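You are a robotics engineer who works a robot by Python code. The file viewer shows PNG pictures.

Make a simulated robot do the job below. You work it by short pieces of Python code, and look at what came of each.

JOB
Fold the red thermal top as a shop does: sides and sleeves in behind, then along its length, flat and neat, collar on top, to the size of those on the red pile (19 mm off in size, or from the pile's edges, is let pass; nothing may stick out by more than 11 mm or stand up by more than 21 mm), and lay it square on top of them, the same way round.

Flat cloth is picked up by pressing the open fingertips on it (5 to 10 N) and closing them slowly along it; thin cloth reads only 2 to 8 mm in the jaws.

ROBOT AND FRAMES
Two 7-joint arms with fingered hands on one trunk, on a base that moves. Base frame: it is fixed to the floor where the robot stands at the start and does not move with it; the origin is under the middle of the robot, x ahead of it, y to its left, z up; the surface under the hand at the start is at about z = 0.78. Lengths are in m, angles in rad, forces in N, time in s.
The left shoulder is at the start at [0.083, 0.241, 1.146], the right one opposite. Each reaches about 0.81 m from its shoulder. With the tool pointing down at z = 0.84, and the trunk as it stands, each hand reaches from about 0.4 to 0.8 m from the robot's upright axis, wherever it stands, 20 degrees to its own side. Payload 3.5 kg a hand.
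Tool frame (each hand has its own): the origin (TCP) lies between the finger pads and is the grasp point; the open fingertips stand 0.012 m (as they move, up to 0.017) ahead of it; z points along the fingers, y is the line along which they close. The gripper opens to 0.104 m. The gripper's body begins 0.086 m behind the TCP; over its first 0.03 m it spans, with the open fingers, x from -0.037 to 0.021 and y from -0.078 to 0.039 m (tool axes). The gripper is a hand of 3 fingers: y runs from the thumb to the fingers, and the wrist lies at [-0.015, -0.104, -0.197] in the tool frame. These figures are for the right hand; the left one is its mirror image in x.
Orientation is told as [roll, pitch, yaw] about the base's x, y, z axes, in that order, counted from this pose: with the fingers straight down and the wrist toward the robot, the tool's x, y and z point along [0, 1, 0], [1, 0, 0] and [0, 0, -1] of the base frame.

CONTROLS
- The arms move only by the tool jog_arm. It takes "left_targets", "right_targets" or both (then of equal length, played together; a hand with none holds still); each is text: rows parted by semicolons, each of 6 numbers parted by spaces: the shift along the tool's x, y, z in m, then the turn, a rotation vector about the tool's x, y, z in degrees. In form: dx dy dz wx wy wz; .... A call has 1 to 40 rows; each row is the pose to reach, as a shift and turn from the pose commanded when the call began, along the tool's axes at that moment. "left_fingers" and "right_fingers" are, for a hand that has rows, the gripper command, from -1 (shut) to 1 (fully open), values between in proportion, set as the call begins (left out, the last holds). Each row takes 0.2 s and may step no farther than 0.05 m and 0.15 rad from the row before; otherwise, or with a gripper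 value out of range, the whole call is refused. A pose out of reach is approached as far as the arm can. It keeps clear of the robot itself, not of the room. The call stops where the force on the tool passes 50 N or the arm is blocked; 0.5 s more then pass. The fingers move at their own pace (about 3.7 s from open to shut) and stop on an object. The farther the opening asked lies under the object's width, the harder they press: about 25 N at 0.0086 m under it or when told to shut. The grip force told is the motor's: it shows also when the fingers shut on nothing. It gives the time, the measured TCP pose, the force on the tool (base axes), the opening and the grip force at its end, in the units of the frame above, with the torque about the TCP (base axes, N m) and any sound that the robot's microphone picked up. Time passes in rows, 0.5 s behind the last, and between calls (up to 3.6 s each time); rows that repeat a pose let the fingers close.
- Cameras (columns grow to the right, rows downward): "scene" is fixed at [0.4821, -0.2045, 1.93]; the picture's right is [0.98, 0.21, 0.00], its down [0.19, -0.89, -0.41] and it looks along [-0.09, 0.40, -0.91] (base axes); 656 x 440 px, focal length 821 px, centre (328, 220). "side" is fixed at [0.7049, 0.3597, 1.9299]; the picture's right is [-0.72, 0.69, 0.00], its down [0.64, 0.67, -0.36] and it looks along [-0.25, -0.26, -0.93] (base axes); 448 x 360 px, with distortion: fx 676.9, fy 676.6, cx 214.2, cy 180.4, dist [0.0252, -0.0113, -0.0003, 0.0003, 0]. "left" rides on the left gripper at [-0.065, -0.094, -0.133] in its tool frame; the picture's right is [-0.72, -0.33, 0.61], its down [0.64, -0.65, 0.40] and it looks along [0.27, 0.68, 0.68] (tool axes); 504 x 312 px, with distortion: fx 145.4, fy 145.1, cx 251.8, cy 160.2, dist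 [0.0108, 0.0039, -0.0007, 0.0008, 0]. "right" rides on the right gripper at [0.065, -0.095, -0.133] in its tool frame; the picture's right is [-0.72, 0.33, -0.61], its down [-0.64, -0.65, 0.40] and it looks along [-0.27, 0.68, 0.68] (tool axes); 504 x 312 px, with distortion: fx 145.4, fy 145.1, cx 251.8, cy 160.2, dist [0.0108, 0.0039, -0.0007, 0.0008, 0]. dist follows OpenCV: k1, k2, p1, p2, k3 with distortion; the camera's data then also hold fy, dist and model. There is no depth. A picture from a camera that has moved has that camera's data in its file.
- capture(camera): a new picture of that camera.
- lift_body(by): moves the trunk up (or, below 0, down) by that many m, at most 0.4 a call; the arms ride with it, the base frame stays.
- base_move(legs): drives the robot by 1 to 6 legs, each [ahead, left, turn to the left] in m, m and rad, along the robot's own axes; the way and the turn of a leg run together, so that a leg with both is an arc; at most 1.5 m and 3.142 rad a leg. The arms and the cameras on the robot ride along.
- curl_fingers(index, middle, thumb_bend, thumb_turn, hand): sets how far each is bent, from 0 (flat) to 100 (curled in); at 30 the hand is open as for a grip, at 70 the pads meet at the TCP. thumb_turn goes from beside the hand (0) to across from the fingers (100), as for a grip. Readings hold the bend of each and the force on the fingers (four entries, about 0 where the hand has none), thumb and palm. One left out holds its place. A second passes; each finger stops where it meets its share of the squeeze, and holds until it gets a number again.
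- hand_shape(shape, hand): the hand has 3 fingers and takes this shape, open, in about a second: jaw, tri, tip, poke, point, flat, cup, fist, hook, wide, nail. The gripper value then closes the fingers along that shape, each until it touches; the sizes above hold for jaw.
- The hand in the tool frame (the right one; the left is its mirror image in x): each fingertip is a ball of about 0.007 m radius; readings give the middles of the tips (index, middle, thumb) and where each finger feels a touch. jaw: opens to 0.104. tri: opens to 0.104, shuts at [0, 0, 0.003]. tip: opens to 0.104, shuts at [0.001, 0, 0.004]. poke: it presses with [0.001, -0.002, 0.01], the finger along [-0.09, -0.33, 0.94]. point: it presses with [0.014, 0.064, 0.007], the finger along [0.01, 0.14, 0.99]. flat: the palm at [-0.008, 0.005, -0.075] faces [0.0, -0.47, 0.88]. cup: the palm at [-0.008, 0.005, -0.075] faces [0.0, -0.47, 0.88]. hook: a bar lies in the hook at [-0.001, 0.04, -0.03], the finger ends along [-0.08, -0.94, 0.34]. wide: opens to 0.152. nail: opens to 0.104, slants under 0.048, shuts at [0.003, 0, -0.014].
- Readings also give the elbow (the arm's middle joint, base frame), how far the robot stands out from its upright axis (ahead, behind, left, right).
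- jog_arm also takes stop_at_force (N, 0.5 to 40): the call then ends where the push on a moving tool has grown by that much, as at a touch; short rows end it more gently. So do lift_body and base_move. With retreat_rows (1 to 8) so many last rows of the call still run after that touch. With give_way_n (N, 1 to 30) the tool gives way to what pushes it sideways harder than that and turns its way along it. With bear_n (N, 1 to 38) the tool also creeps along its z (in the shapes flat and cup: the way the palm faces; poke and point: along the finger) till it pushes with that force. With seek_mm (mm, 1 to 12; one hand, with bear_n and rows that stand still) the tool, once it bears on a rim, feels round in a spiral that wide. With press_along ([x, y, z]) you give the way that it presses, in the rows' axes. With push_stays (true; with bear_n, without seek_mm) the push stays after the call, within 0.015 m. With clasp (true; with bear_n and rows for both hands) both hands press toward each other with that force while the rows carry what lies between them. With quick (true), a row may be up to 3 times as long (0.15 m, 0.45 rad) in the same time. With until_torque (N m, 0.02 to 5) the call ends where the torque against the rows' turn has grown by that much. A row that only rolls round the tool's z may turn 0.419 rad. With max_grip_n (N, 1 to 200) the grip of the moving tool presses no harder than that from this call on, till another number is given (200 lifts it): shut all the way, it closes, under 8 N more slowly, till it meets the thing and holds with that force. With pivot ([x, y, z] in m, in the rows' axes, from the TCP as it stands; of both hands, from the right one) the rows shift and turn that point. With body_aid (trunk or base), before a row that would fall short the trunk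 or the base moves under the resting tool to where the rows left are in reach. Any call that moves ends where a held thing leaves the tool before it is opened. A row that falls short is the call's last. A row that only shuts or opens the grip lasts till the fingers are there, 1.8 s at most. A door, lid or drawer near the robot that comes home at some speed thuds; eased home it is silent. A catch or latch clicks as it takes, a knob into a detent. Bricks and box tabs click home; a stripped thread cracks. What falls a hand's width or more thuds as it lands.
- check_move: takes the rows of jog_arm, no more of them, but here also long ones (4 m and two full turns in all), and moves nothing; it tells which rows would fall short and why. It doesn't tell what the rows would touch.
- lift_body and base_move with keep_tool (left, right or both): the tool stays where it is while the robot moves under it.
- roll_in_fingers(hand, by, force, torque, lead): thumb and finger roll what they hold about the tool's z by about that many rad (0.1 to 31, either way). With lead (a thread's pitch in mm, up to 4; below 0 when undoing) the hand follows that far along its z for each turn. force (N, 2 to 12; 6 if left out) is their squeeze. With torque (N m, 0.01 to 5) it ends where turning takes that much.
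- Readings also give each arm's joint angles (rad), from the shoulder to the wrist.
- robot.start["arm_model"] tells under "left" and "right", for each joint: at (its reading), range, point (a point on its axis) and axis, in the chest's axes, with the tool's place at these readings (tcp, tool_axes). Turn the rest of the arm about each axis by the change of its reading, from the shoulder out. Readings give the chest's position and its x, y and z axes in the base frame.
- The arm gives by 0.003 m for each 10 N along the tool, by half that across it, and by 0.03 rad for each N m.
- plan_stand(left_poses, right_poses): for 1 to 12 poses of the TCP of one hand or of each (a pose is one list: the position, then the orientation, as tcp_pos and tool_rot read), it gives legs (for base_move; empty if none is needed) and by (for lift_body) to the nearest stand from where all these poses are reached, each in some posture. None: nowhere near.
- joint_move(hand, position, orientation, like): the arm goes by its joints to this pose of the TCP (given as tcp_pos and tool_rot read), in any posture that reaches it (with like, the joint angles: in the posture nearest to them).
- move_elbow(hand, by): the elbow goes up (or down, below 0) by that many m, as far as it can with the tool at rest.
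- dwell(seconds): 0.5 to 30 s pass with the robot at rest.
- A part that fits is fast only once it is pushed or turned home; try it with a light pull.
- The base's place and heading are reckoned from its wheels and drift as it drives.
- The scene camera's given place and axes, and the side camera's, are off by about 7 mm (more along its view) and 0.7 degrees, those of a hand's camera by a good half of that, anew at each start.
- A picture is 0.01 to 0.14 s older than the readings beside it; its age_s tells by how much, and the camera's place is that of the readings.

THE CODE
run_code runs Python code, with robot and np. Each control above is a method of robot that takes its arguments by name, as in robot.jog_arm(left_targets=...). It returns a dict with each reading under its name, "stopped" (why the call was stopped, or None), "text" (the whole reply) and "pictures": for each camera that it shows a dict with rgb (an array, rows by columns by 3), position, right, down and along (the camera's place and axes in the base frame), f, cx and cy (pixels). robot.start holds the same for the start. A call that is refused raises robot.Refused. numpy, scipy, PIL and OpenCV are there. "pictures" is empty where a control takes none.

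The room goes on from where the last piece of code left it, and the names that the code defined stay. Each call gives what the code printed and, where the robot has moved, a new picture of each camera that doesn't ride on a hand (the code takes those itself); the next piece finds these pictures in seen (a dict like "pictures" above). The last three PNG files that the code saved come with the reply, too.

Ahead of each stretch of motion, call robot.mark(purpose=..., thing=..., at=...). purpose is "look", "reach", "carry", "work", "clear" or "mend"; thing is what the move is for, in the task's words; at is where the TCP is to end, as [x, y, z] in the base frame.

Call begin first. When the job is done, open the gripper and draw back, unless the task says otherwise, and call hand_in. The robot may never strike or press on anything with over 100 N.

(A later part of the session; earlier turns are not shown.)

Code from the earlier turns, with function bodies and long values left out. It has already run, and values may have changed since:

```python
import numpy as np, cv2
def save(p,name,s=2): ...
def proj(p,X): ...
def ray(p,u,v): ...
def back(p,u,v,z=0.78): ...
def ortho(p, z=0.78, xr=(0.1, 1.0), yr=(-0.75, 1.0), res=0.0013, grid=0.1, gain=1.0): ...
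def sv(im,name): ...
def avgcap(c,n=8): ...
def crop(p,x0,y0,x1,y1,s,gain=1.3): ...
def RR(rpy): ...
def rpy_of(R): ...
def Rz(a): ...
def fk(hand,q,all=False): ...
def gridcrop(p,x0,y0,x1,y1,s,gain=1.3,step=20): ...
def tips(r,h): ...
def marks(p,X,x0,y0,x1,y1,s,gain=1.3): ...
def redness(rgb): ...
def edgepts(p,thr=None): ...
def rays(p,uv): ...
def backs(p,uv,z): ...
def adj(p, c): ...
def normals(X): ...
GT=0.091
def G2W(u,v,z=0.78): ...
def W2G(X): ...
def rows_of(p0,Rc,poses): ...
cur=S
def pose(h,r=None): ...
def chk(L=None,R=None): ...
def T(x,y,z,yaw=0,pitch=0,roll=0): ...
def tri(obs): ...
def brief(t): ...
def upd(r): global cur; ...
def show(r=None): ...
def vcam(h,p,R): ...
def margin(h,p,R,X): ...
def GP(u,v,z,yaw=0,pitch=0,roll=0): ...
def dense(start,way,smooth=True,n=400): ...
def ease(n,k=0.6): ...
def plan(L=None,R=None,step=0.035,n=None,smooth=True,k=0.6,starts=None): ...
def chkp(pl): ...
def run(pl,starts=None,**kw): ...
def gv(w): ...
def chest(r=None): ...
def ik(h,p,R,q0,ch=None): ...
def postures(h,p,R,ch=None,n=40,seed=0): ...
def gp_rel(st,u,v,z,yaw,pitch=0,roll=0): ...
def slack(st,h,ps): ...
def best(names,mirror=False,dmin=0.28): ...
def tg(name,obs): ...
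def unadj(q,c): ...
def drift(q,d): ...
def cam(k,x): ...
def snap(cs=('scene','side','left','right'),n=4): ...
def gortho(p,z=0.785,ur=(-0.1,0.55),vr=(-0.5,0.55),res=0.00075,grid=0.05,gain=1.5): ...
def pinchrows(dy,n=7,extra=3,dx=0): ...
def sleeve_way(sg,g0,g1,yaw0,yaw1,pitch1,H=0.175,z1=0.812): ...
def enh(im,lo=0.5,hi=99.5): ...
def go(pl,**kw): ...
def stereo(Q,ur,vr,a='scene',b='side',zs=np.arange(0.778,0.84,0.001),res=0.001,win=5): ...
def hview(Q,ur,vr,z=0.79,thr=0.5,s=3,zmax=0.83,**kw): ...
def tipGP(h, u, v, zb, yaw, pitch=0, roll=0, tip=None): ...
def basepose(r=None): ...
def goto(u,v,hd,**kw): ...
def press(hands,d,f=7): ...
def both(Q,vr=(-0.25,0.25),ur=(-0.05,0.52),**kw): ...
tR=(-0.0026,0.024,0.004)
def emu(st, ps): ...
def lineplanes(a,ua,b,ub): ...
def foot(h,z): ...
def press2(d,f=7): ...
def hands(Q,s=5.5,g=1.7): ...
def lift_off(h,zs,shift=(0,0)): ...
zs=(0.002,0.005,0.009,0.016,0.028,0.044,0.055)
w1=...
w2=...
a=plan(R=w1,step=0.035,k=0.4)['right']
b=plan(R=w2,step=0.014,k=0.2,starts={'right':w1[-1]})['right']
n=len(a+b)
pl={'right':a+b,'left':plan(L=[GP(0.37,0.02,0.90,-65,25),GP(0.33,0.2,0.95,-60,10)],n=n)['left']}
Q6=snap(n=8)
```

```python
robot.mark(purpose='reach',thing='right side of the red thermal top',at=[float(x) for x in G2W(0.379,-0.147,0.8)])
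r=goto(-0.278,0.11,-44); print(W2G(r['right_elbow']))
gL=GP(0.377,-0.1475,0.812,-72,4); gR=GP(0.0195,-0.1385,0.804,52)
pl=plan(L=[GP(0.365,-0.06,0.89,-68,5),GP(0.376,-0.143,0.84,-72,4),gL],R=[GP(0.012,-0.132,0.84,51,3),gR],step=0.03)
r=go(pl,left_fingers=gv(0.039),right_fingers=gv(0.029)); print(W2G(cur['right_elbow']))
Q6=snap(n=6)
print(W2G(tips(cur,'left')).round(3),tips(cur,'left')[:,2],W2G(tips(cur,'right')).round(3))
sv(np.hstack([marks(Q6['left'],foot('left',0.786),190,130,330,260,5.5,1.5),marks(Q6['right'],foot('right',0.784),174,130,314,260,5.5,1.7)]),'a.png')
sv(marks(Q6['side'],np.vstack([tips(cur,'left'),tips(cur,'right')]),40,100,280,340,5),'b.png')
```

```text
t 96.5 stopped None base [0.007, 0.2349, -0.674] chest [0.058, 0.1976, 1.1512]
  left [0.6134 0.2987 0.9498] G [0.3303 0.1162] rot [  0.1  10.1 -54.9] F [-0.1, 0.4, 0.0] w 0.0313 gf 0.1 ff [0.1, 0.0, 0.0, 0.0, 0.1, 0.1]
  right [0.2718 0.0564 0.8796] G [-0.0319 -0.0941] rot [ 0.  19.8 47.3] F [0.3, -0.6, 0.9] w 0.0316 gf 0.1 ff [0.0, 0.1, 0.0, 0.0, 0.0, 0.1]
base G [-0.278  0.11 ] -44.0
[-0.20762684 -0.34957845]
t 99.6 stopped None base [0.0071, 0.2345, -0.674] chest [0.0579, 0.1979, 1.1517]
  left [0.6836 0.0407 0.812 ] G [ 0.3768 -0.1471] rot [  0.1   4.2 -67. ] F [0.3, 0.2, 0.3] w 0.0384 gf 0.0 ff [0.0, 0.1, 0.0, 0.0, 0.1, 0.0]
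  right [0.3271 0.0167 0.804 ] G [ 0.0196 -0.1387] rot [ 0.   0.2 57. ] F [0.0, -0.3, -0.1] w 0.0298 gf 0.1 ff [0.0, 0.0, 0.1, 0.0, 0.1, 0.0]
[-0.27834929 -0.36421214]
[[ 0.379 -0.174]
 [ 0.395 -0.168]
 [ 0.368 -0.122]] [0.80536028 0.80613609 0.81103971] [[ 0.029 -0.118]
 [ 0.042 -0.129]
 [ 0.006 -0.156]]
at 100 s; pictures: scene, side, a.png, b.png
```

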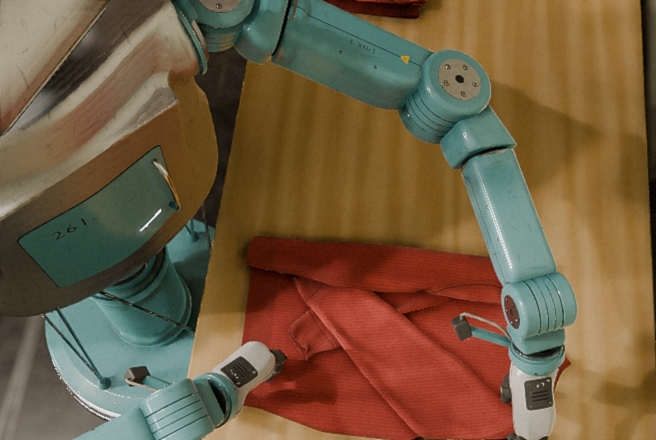

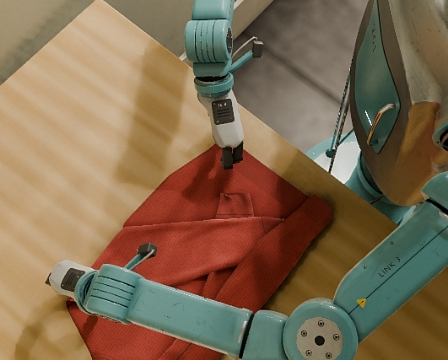

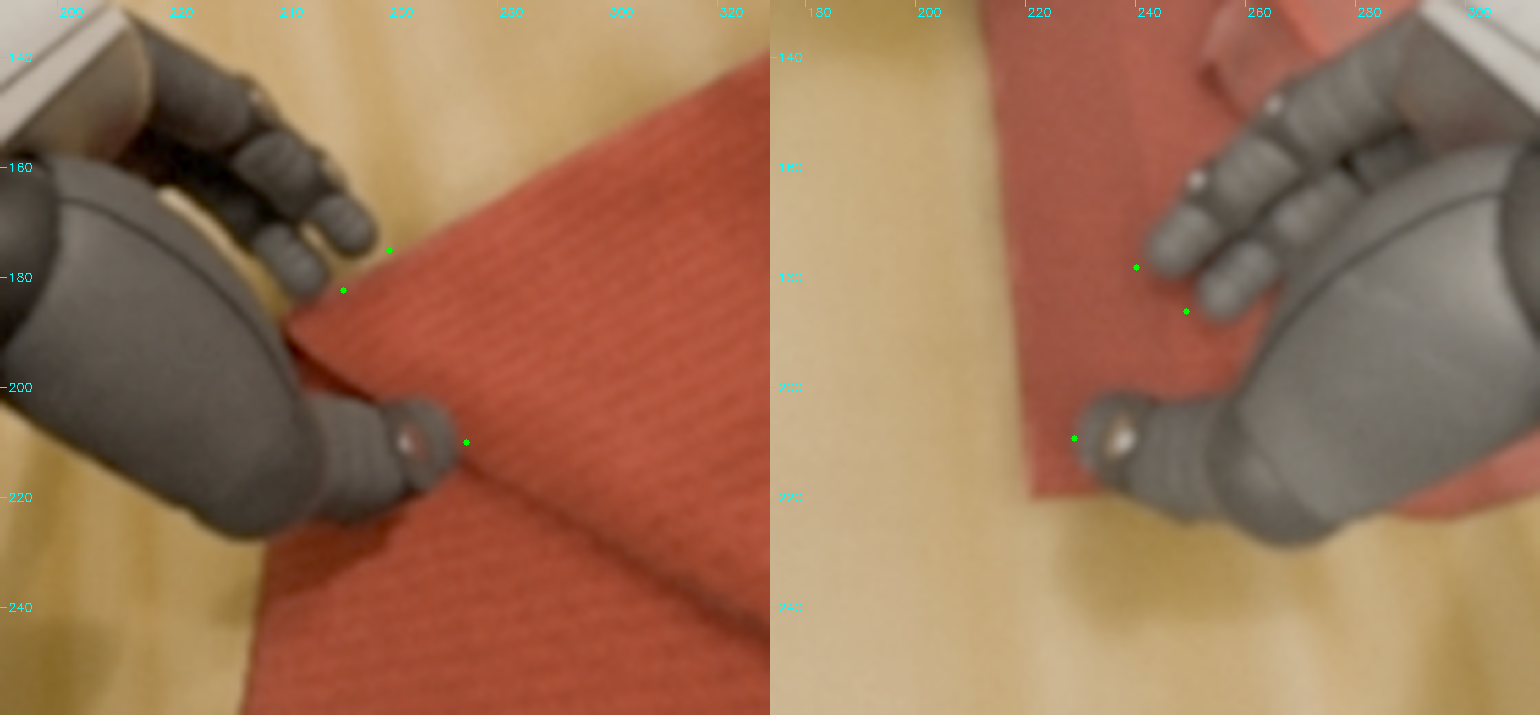

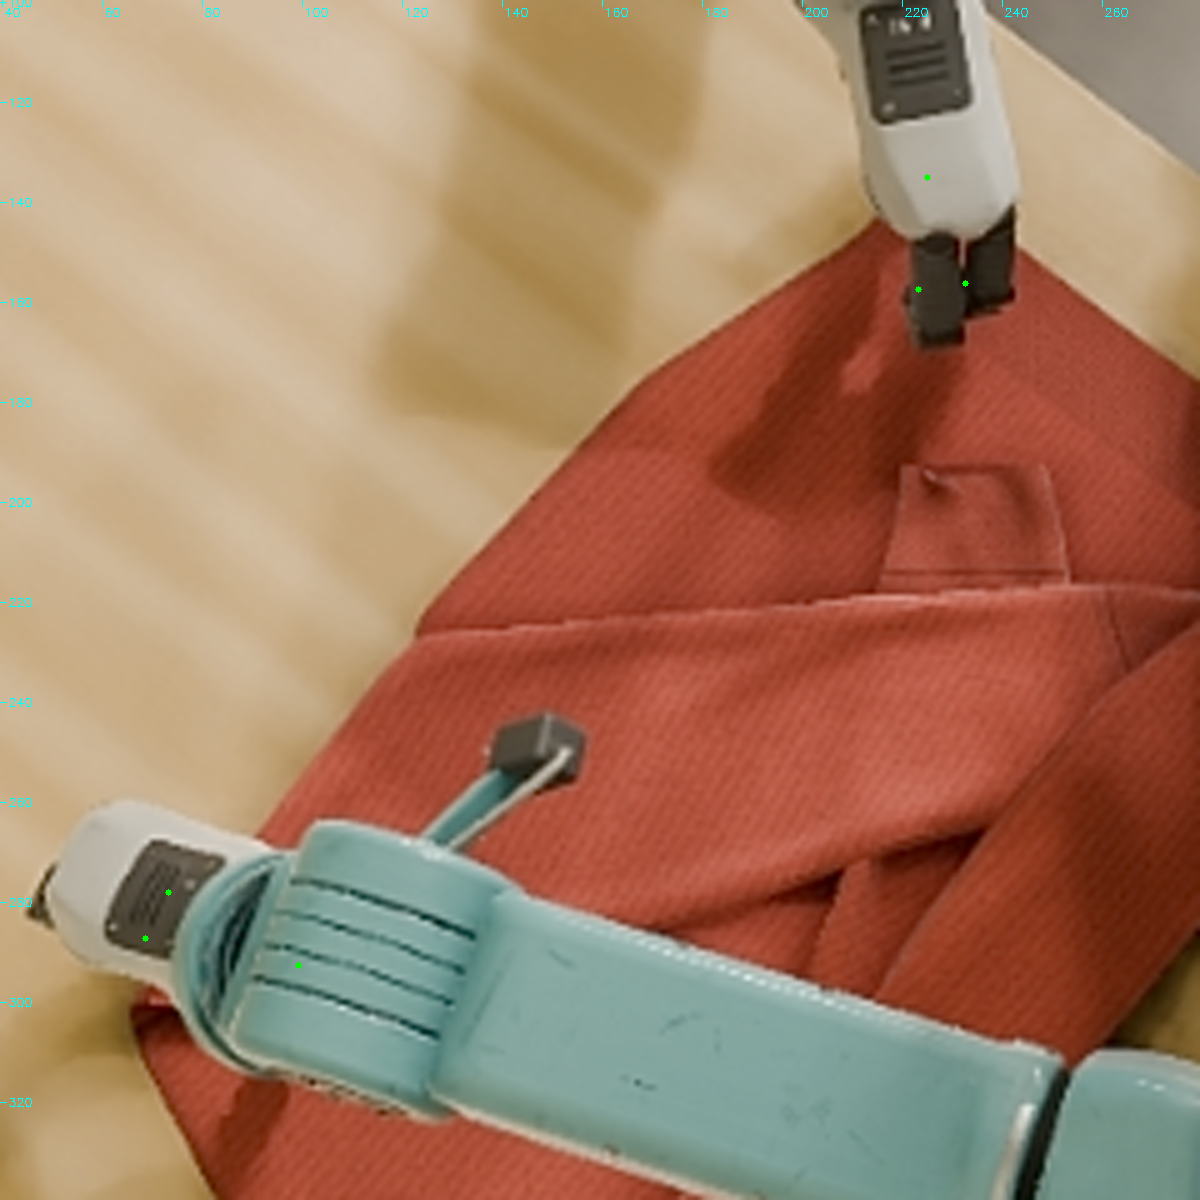

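```python
def pressrows(a,dy=0,dx=0): return '; '.join(f'{dx} {dy} {x:.4f} 0 0 0' for x in (a*0.45,a*0.85,a,a,a,a))
r=upd(robot.jog_arm(left_targets=pressrows(0.013,0.003),right_targets=pressrows(0.007,-0.003),bear_n=7)); show()
Qa=snap(('left','right'))
r=upd(robot.jog_arm(left_targets=pinchrows(-0.018,7,3),right_targets=pinchrows(0.015,5,5),left_fingers=-1,right_fingers=-1,bear_n=7)); show(); print(r['left_fingertips'],r['right_fingertips'])
Q6=snap(('left','right'),n=6)
sv(np.vstack([hands(Qa,g=1.3),hands(Q6,g=1.3)]),'a.png')
```

```text
t 101.3 stopped None base [0.0071, 0.2345, -0.674] chest [0.0569, 0.1982, 1.1518]
  left [0.6848 0.0388 0.793 ] G [ 0.3778 -0.1492] rot [  0.2   3.5 -67. ] F [0.3, -0.1, 7.6] w 0.04 gf 0.1 ff [1.1, 0.1, 0.0, 0.0, 0.0, 0.0]
  right [0.3256 0.0147 0.7929] G [ 0.0179 -0.1405] rot [-0.1  0.  56.9] F [-0.3, -2.2, 8.6] w 0.0279 gf 0.0 ff [0.0, 0.1, 0.0, 0.1, 0.0, 0.1]
left_mean force [0.47, -0.47, 7.38]
right_mean force [-0.44, -1.74, 9.05]
t 103.8 stopped None base [0.007, 0.2346, -0.674] chest [0.057, 0.1981, 1.1518]
  left [0.6772 0.0549 0.7933] G [ 0.3717 -0.1324] rot [  0.2   3.9 -67. ] F [-0.2, -0.5, 7.0] w 0.0 gf 24.8 ff [0.1, 0.1, 0.0, 0.0, 0.0, 0.1]
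  right [0.334  0.0269 0.7923] G [ 0.0274 -0.1291] rot [-0.2  0.1 56.9] F [1.1, -1.7, 5.6] w 0.0 gf 25.6 ff [0.0, 0.0, 0.0, 0.0, 0.0, 0.1]
left_mean force [0.36, -1.28, 7.45]
right_mean force [-0.22, -1.19, 5.04]
[[-0.0056, 0.0036, 0.0048], [0.0131, 0.0044, 0.0044], [0.0001, -0.0117, 0.0042]] [[0.0061, -0.0012, 0.0031], [-0.0106, 0.0011, 0.0034], [-0.0021, -0.003, 0.0036]]
at 104 s; pictures: scene, side, a.png
```

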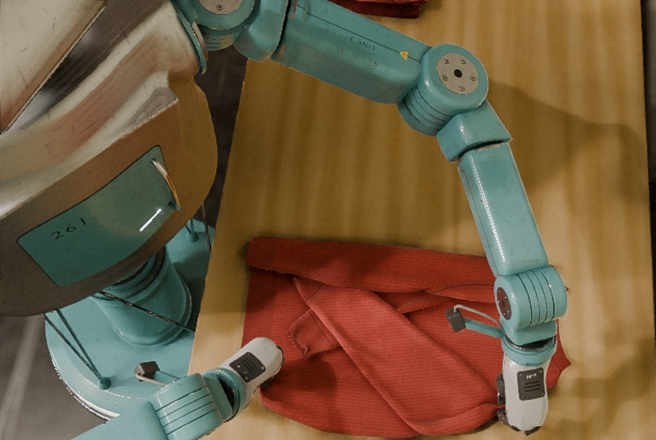

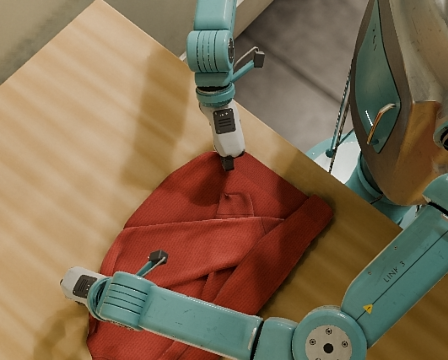

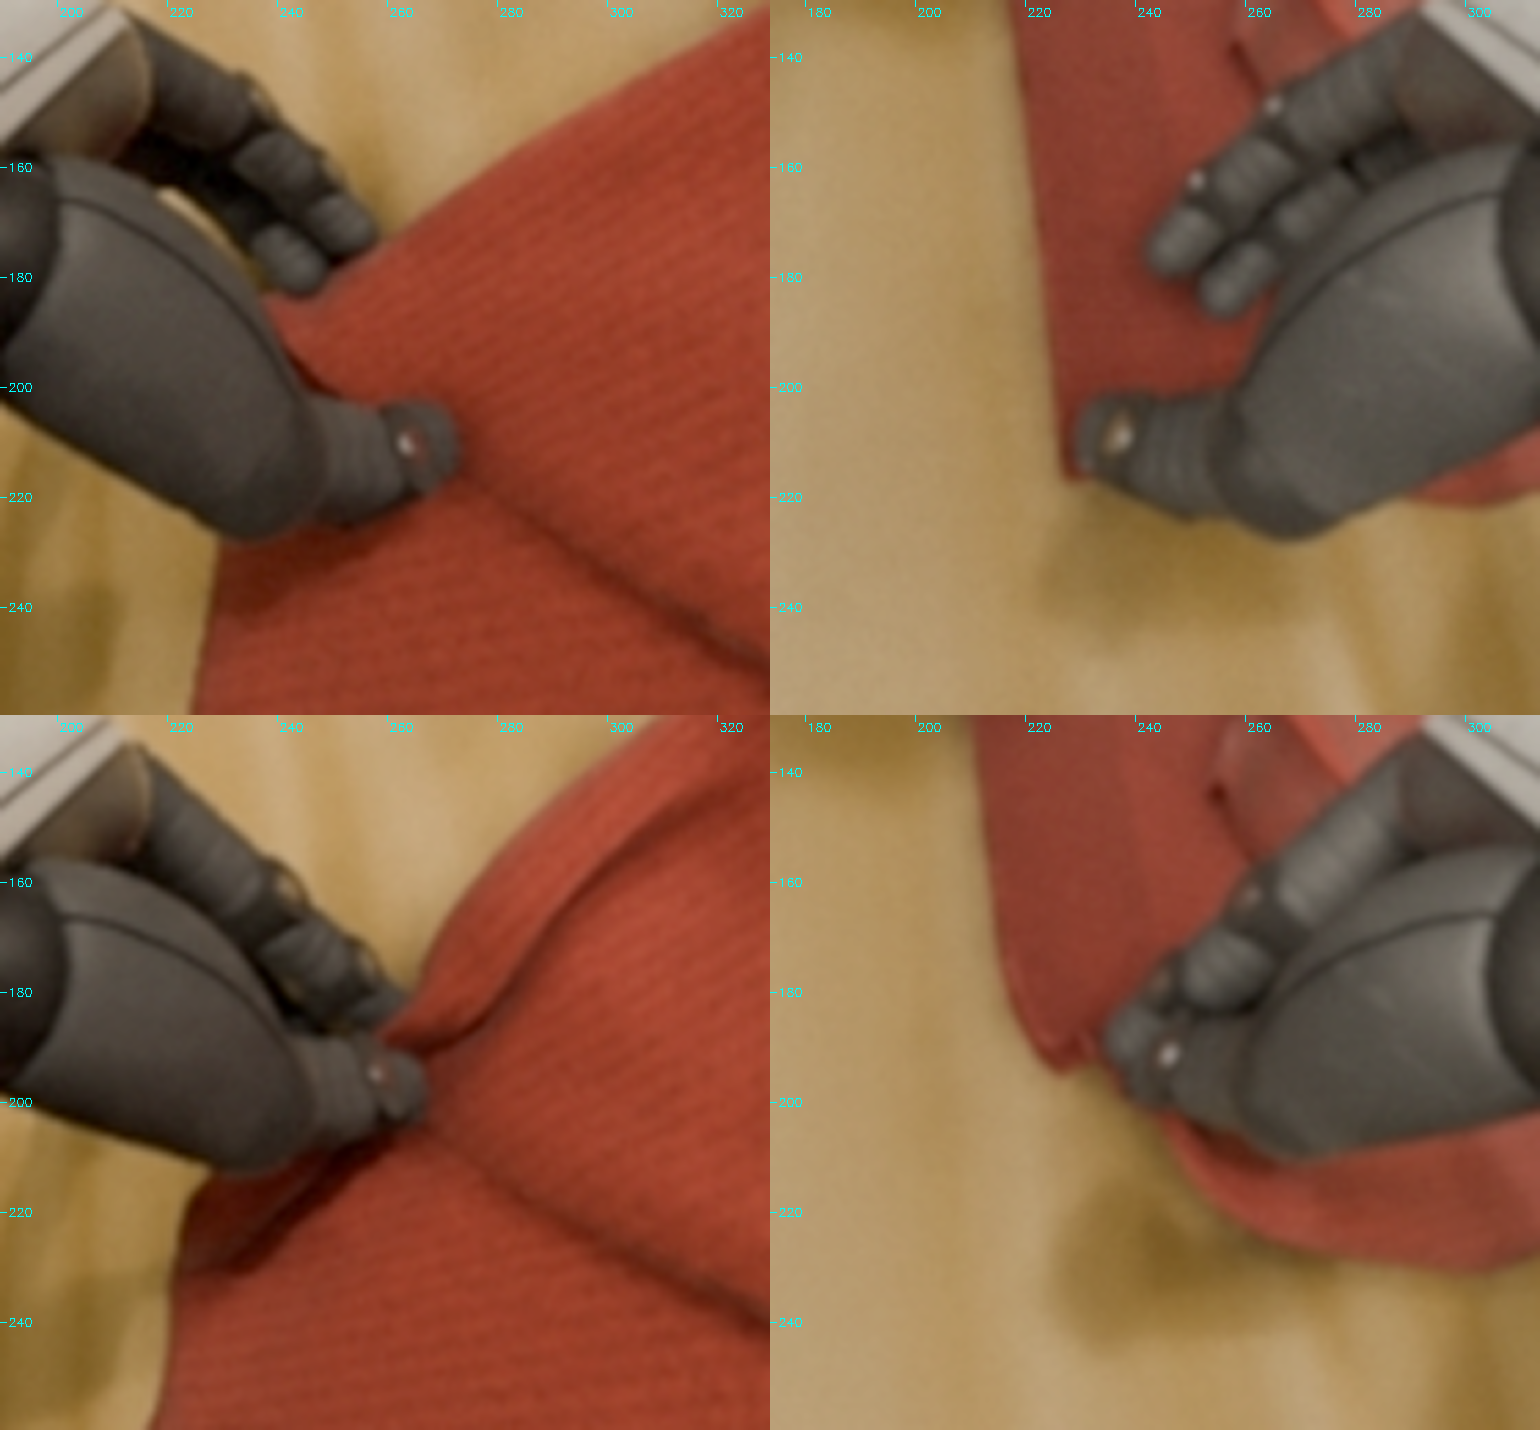

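```python
wL=[GP(0.373,-0.128,0.812,-75,0),GP(0.375,-0.108,0.836,-82,-8),GP(0.376,-0.078,0.845,-92,-16)]
wR=[GP(0.026,-0.125,0.808,58,2),GP(0.024,-0.11,0.828,72,8),GP(0.023,-0.086,0.834,90,15)]
robot.mark(purpose='work',thing='right side of the red thermal top',at=[float(x) for x in G2W(0.376,-0.035,0.81)])
r=go(plan(L=wL,R=wR,step=0.02,k=0.4))
Q6=snap(n=6)
sv(np.hstack([gridcrop(Q6['left'],170,60,420,310,3,1.4),gridcrop(Q6['right'],134,60,384,310,3,1.4)]),'a.png')
sv(both(Q6,vr=(-0.18,0.12),ur=(-0.03,0.5),z=0.795,res=0.0005,grid=0.025),'b.png')
```

```text
t 106.7 stopped None base [0.0071, 0.2345, -0.674] chest [0.0579, 0.1977, 1.1517]
  left [0.6765 0.1109 0.8409] G [ 0.3761 -0.0766] rot [ -0.1 -15.8 -86.3] F [-0.2, -1.1, -0.1] w 0.0 gf 25.0 ff [0.0, 0.0, 0.1, 0.0, 0.0, 0.1]
  right [0.3249 0.0694 0.8307] G [ 0.0222 -0.086 ] rot [-0.1 14.8 95.6] F [-0.6, -0.1, 1.0] w 0.0 gf 3.8 ff [0.0, 0.0, 0.0, 0.1, 0.0, 0.0]
at 107 s; pictures: scene, side, a.png, b.png
```

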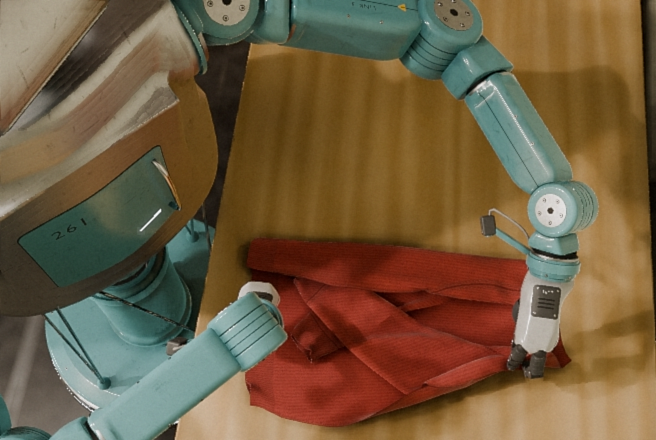

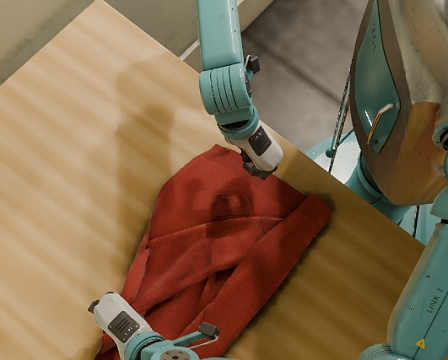

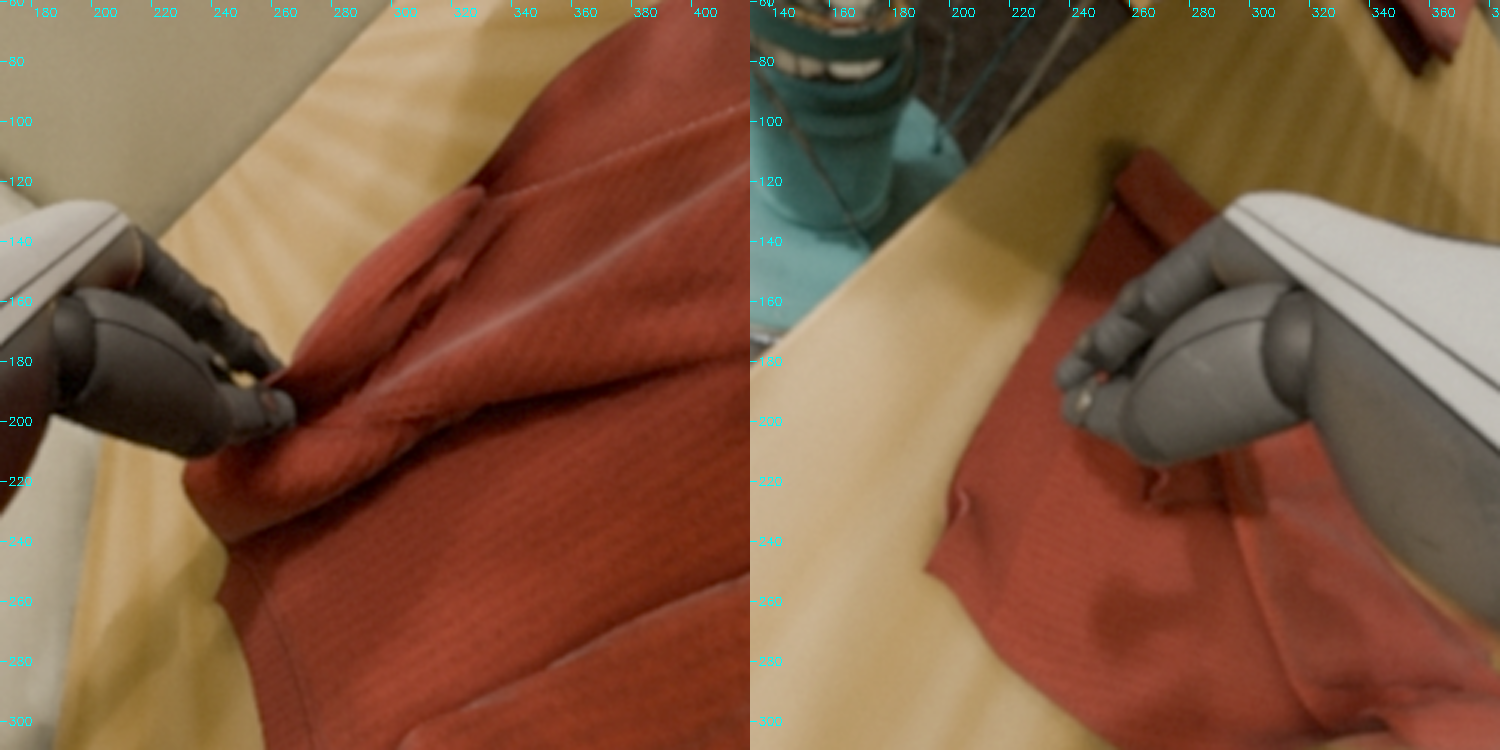

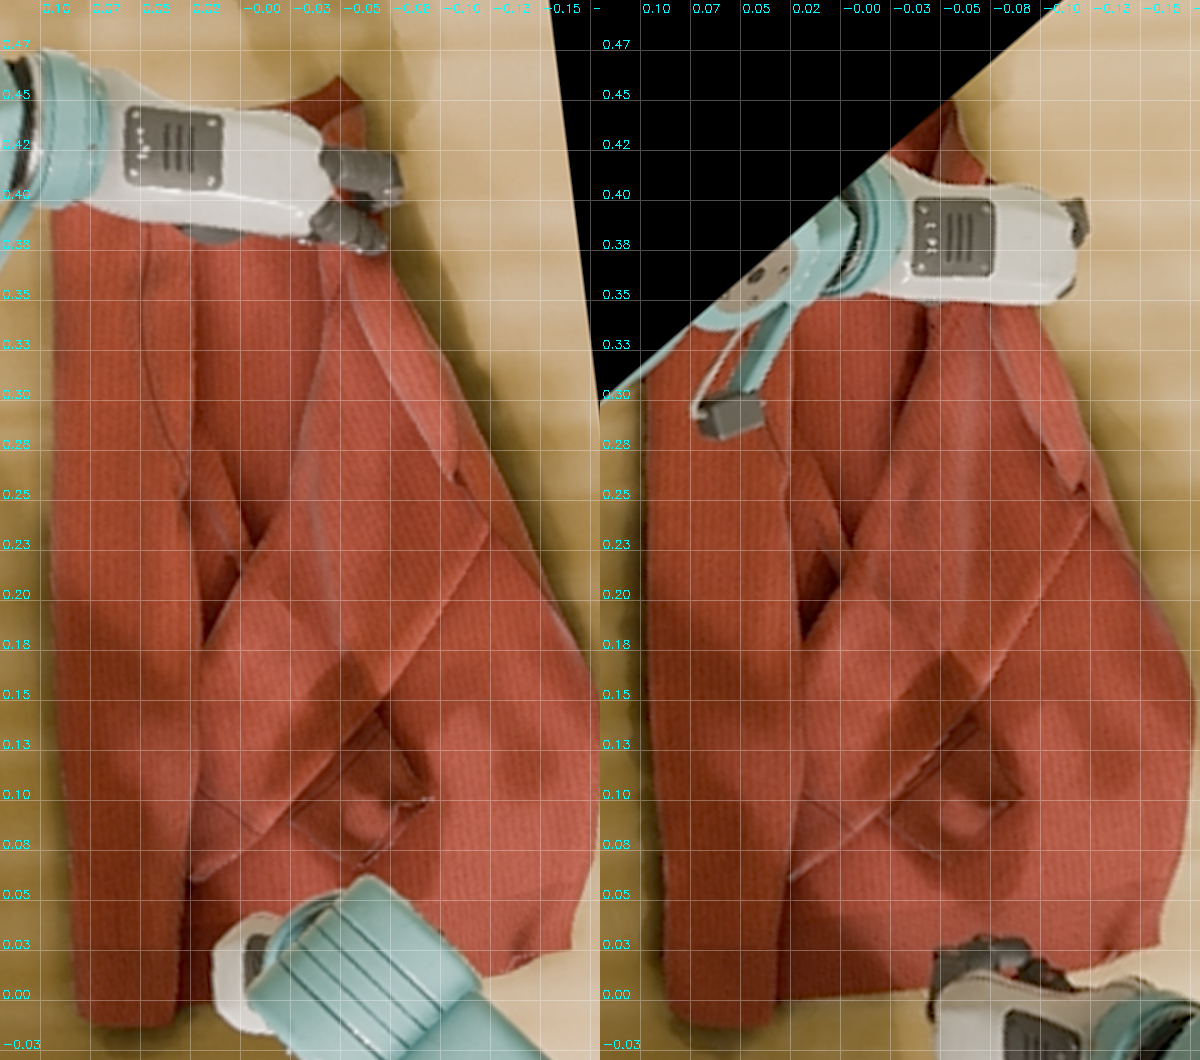

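```python
print(cur['right_fingertips'],cur['right_bend'])
Q6=snap(n=10)
sv(np.hstack([gortho(Q6[c],vr=(-0.2,-0.04),ur=(-0.03,0.17),z=0.784,res=0.0003,grid=0.02) for c in ('scene','side','right')]),'a.png')
sv(hview(Q6,(0.0,0.38),(-0.2,0.1),s=2,zmax=0.85,zs=np.arange(0.778,0.85,0.001),win=5),'b.png')
```

```text
[[0.0071, 0.003, 0.0039], [-0.0103, 0.0024, 0.003], [-0.0023, -0.0035, 0.0022]] [70.0, 71.0, 70.0, 100.0]
at 107 s; pictures: a.png, b.png
```

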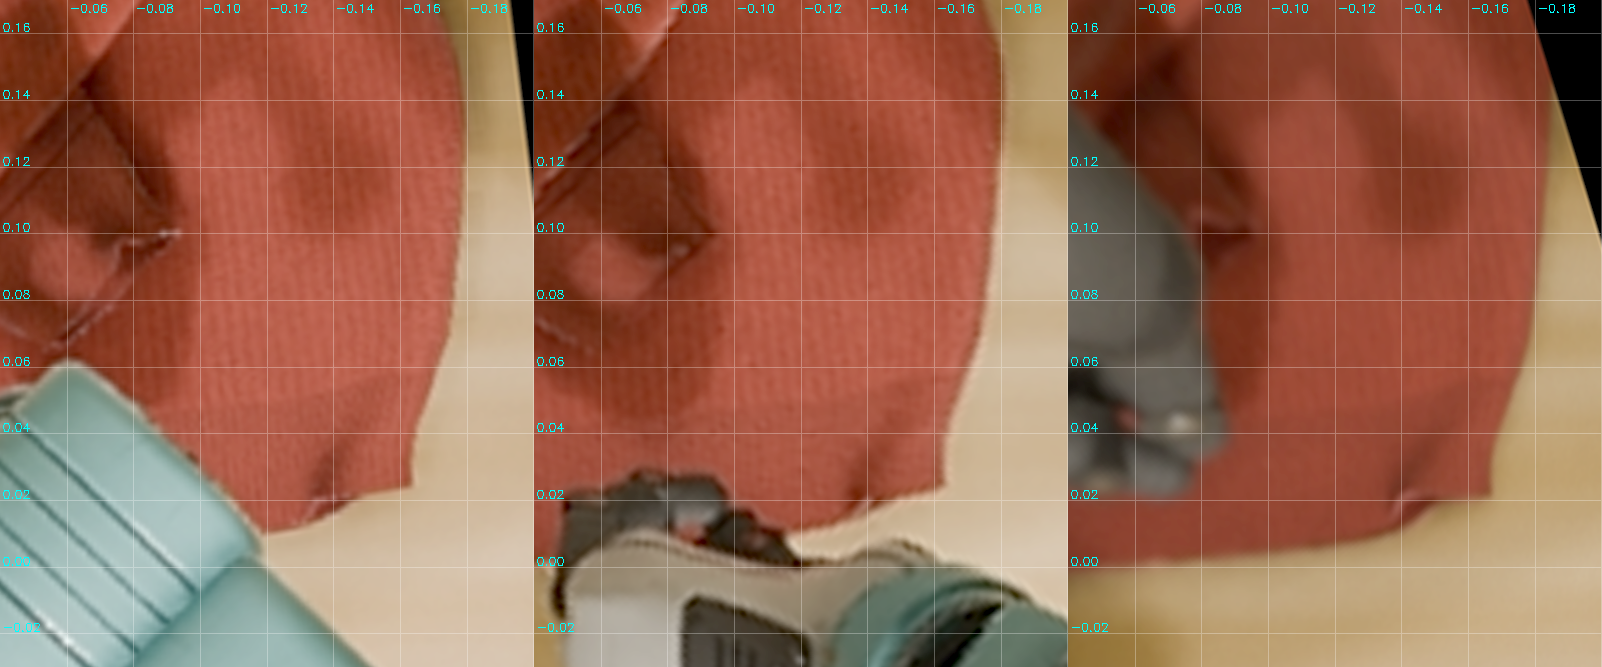

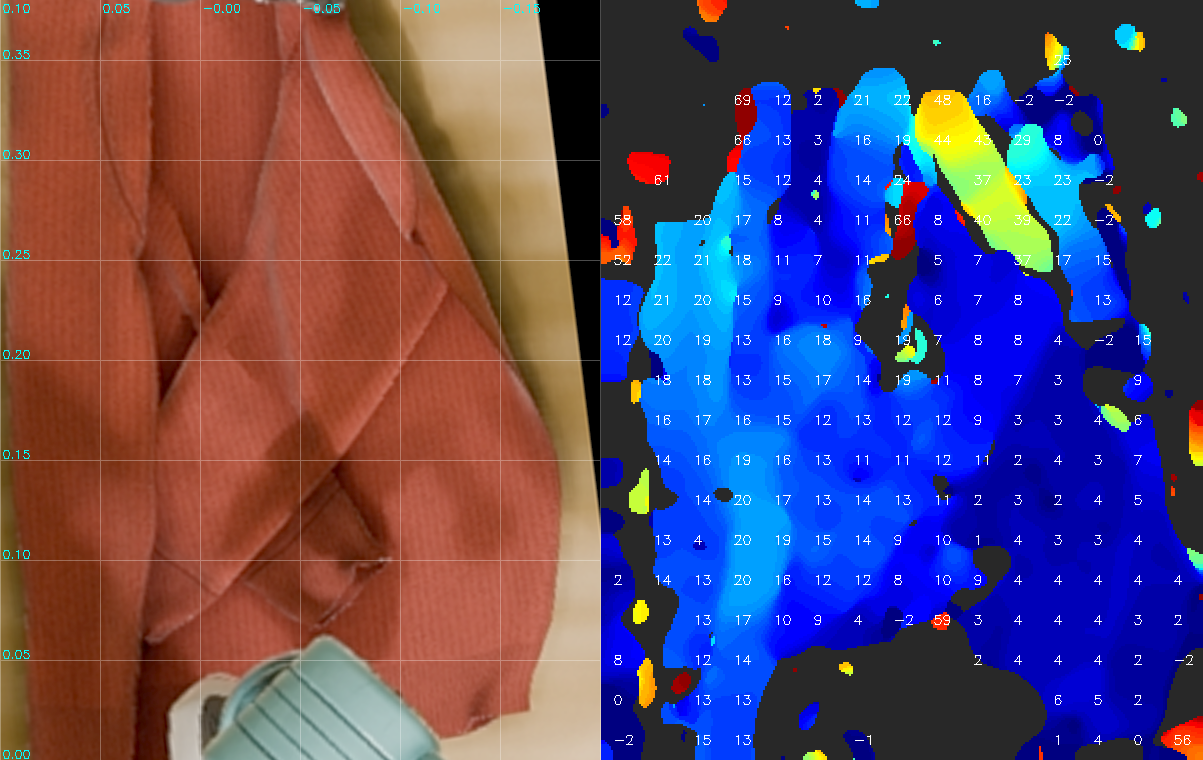

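```python
gR=GP(0.040,-0.138,0.803,66)
robot.mark(purpose='mend',thing='right hem corner of the red thermal top',at=[float(x) for x in gR[0]])
r=go(plan(L=[GP(0.375,-0.108,0.834,-82,-8),GP(0.374,-0.124,0.814,-77,-2)],R=[GP(0.036,-0.13,0.826,72,4),gR],n=8),right_fingers=gv(0.037))
Q6=snap(n=6); print(W2G(tips(cur,'right')).round(3))
sv(np.hstack([gridcrop(Q6['left'],170,60,420,310,3,1.4),marks(Q6['right'],foot('right',0.784),174,130,314,260,750/130,1.4)[:750]]),'a.png')
sv(both(Q6,vr=(-0.2,0.12),ur=(-0.03,0.5),z=0.79,res=0.0005,grid=0.025),'b.png')
```

```text
t 108.8 stopped None base [0.0071, 0.2346, -0.674] chest [0.058, 0.1979, 1.1514]
  left [0.6783 0.0639 0.8134] G [ 0.3736 -0.1236] rot [  0.   -2.1 -72.3] F [0.2, 0.2, 0.4] w 0.0 gf 25.2 ff [0.0, 0.1, 0.1, 0.0, 0.0, 0.0]
  right [0.3475 0.019  0.8032] G [ 0.0401 -0.1382] rot [ 0.   0.3 71.1] F [0.6, -0.3, 0.6] w 0.0369 gf 0.0 ff [0.0, 0.1, 0.0, 0.1, 0.0, 0.1]
[[ 0.045 -0.112]
 [ 0.061 -0.12 ]
 [ 0.029 -0.163]]
at 109 s; pictures: scene, side, a.png, b.png
```

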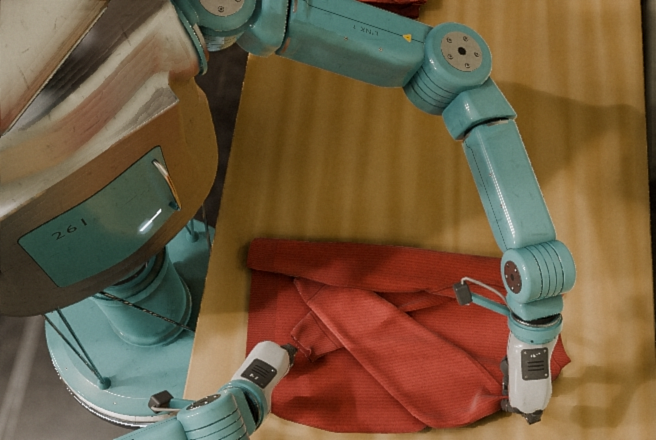

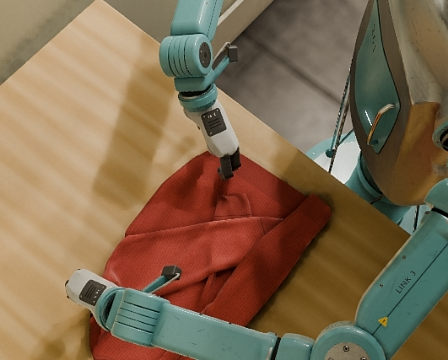

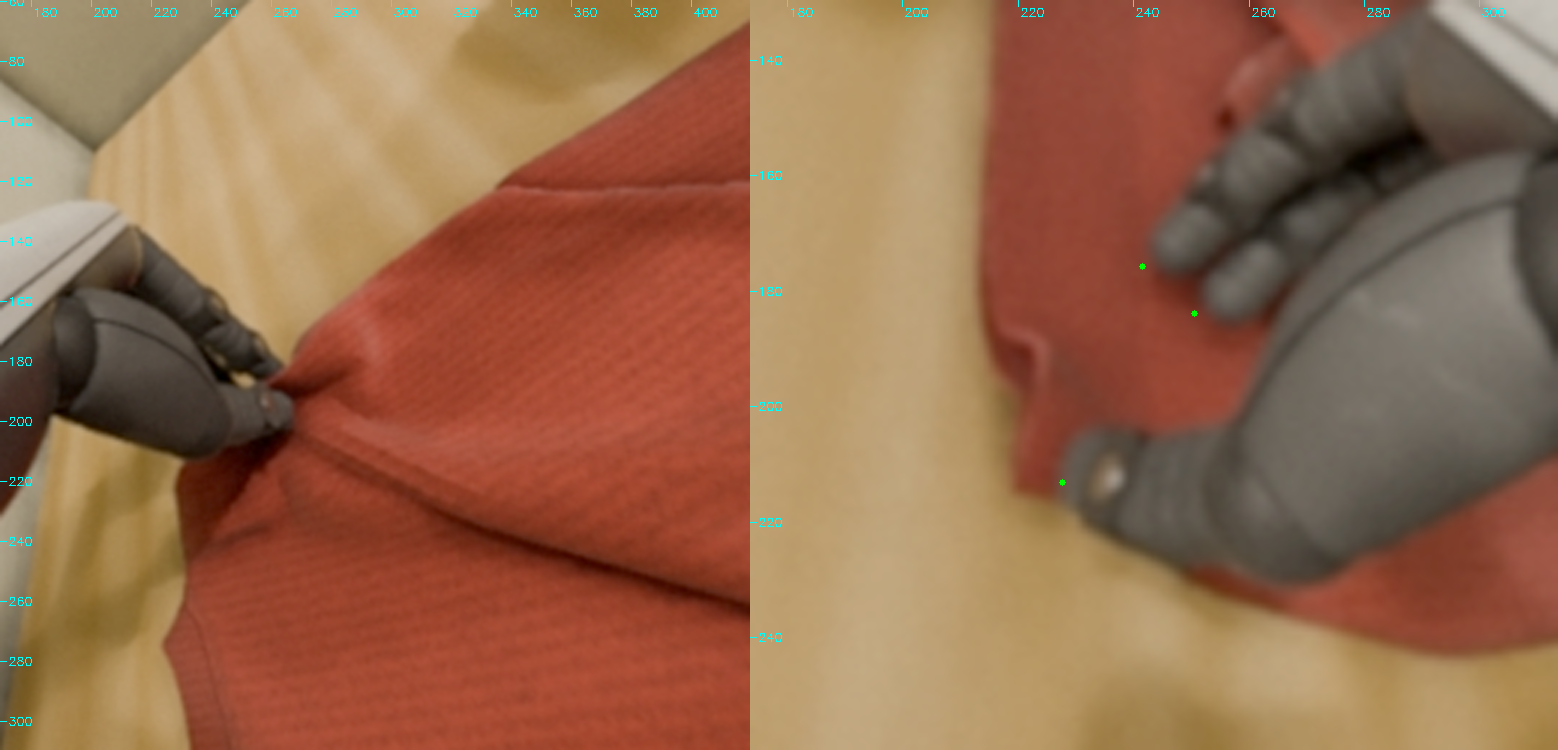

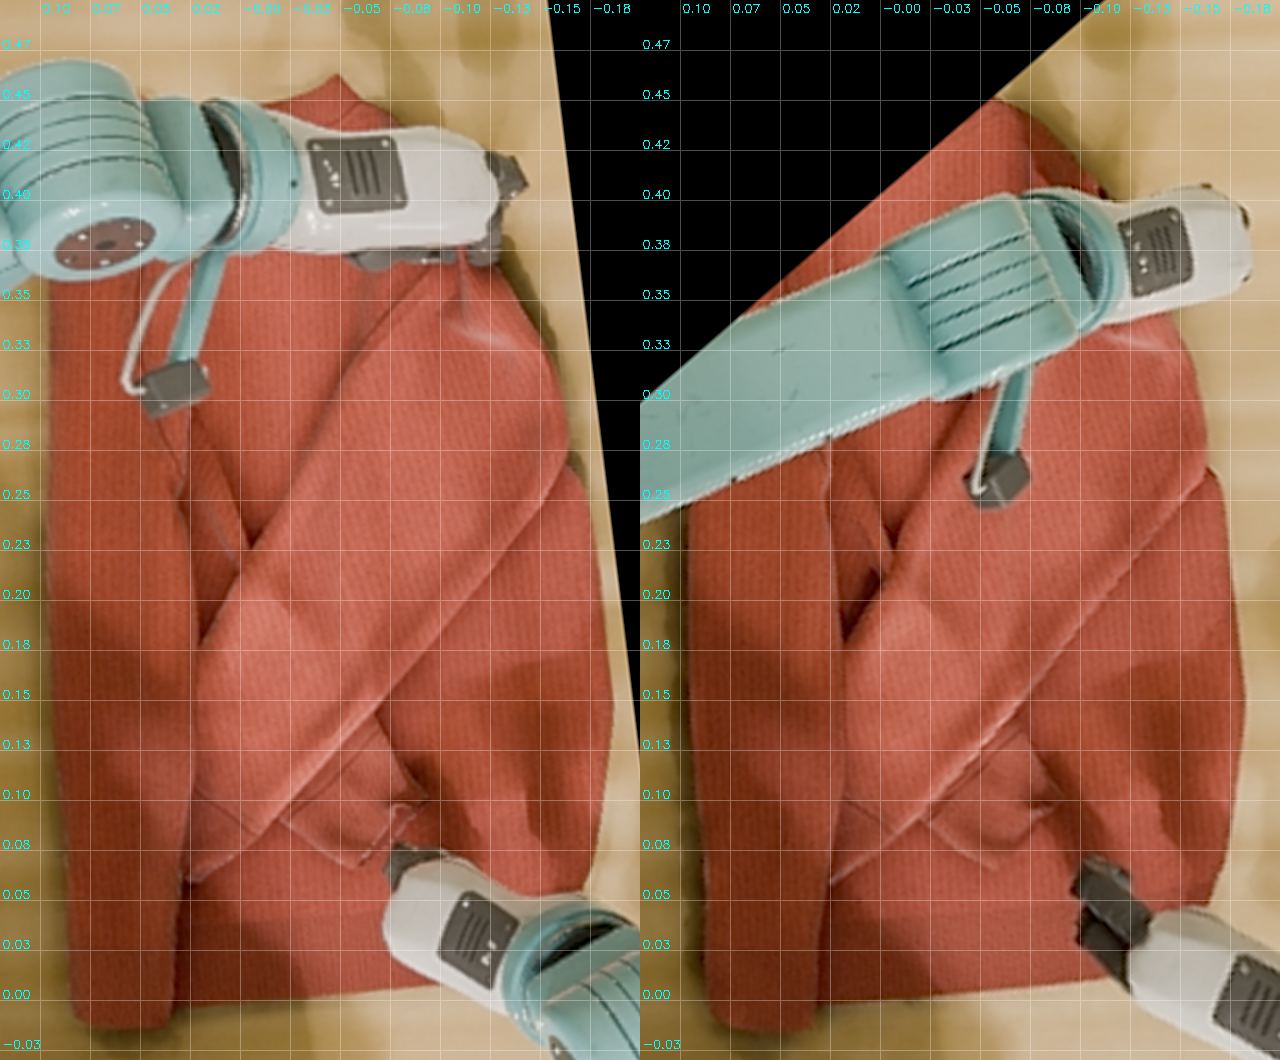

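```python
r=upd(robot.jog_arm(right_targets=pressrows(0.006,0.001),bear_n=8)); show()
r=upd(robot.jog_arm(right_targets=pinchrows(0.016,7,3),right_fingers=-1,bear_n=8)); show(); print(r['right_fingertips'])
Qa=snap(('left','right'))
g=W2G(np.array(cur['right_tcp_pos']))
r=go(plan(R=[GP(g[0]-0.004,g[1],0.803,66),GP(g[0]-0.016,g[1]+0.003,0.813,68,3)],n=4)); print(r['right_fingertips'])
Q6=snap(n=6)
sv(np.hstack([gridcrop(Qa['right'],174,130,314,260,5.5,1.4),gridcrop(Q6['right'],174,130,314,260,5.5,1.4)]),'a.png')
sv(both(Q6,vr=(-0.2,0.12),ur=(-0.03,0.5),z=0.79,res=0.0005,grid=0.025),'b.png')
```

```text
t 110.5 stopped None base [0.007, 0.2345, -0.674] chest [0.0574, 0.198, 1.1515]
  left [0.6779 0.0639 0.8137] G [ 0.3732 -0.1235] rot [  0.   -2.2 -72.3] F [0.3, 0.1, 0.2] w 0.0 gf 24.8 ff [0.0, 0.0, 0.0, 0.1, 0.0, 0.0]
  right [0.3476 0.0207 0.7925] G [ 0.0404 -0.1365] rot [-0.1  0.  71.1] F [-1.2, -0.5, 8.2] w 0.0381 gf 0.1 ff [0.1, 0.0, 0.0, 0.0, 0.1, 0.0]
left_mean force [0.03, 0.07, 0.12]
right_mean force [-0.76, -0.68, 9.1]
t 112.7 stopped None base [0.007, 0.2345, -0.674] chest [0.0576, 0.1979, 1.1514]
  left [0.678  0.0638 0.8137] G [ 0.3733 -0.1236] rot [  0.   -2.2 -72.3] F [0.0, 0.2, 0.0] w 0.0 gf 25.4 ff [0.0, 0.1, 0.1, 0.0, 0.0, 0.0]
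  right [0.3533 0.0355 0.7929] G [ 0.0474 -0.1223] rot [ 0.   0.  71.2] F [-0.3, -0.2, 7.6] w 0.0 gf 25.3 ff [0.0, 0.1, 0.0, 0.0, 0.0, 0.1]
left_mean force [0.0, 0.11, 0.08]
right_mean force [-0.17, 0.54, 8.47]
[[0.0048, 0.0008, 0.0042], [-0.01, 0.002, 0.0043], [-0.0008, -0.0077, 0.004]]
t 114.2 stopped None base [0.0071, 0.2345, -0.674] chest [0.0581, 0.1978, 1.1514]
  left [0.6784 0.0639 0.8135] G [ 0.3737 -0.1236] rot [  0.   -2.2 -72.3] F [-0.1, -0.3, 0.1] w 0.0 gf 24.9 ff [0.0, 0.0, 0.0, 0.0, 0.1, 0.1]
  right [0.3365 0.0365 0.8093] G [ 0.0307 -0.1198] rot [ 0.2  3.4 72.9] F [0.7, -1.2, -0.3] w 0.0 gf 19.8 ff [0.0, 0.0, 0.0, 0.0, 0.0, 0.0]
[[0.0054, -0.0008, 0.003], [-0.0093, 0.003, 0.0042], [-0.0034, -0.0031, 0.0021]]
at 115 s; pictures: scene, side, a.png, b.png
```

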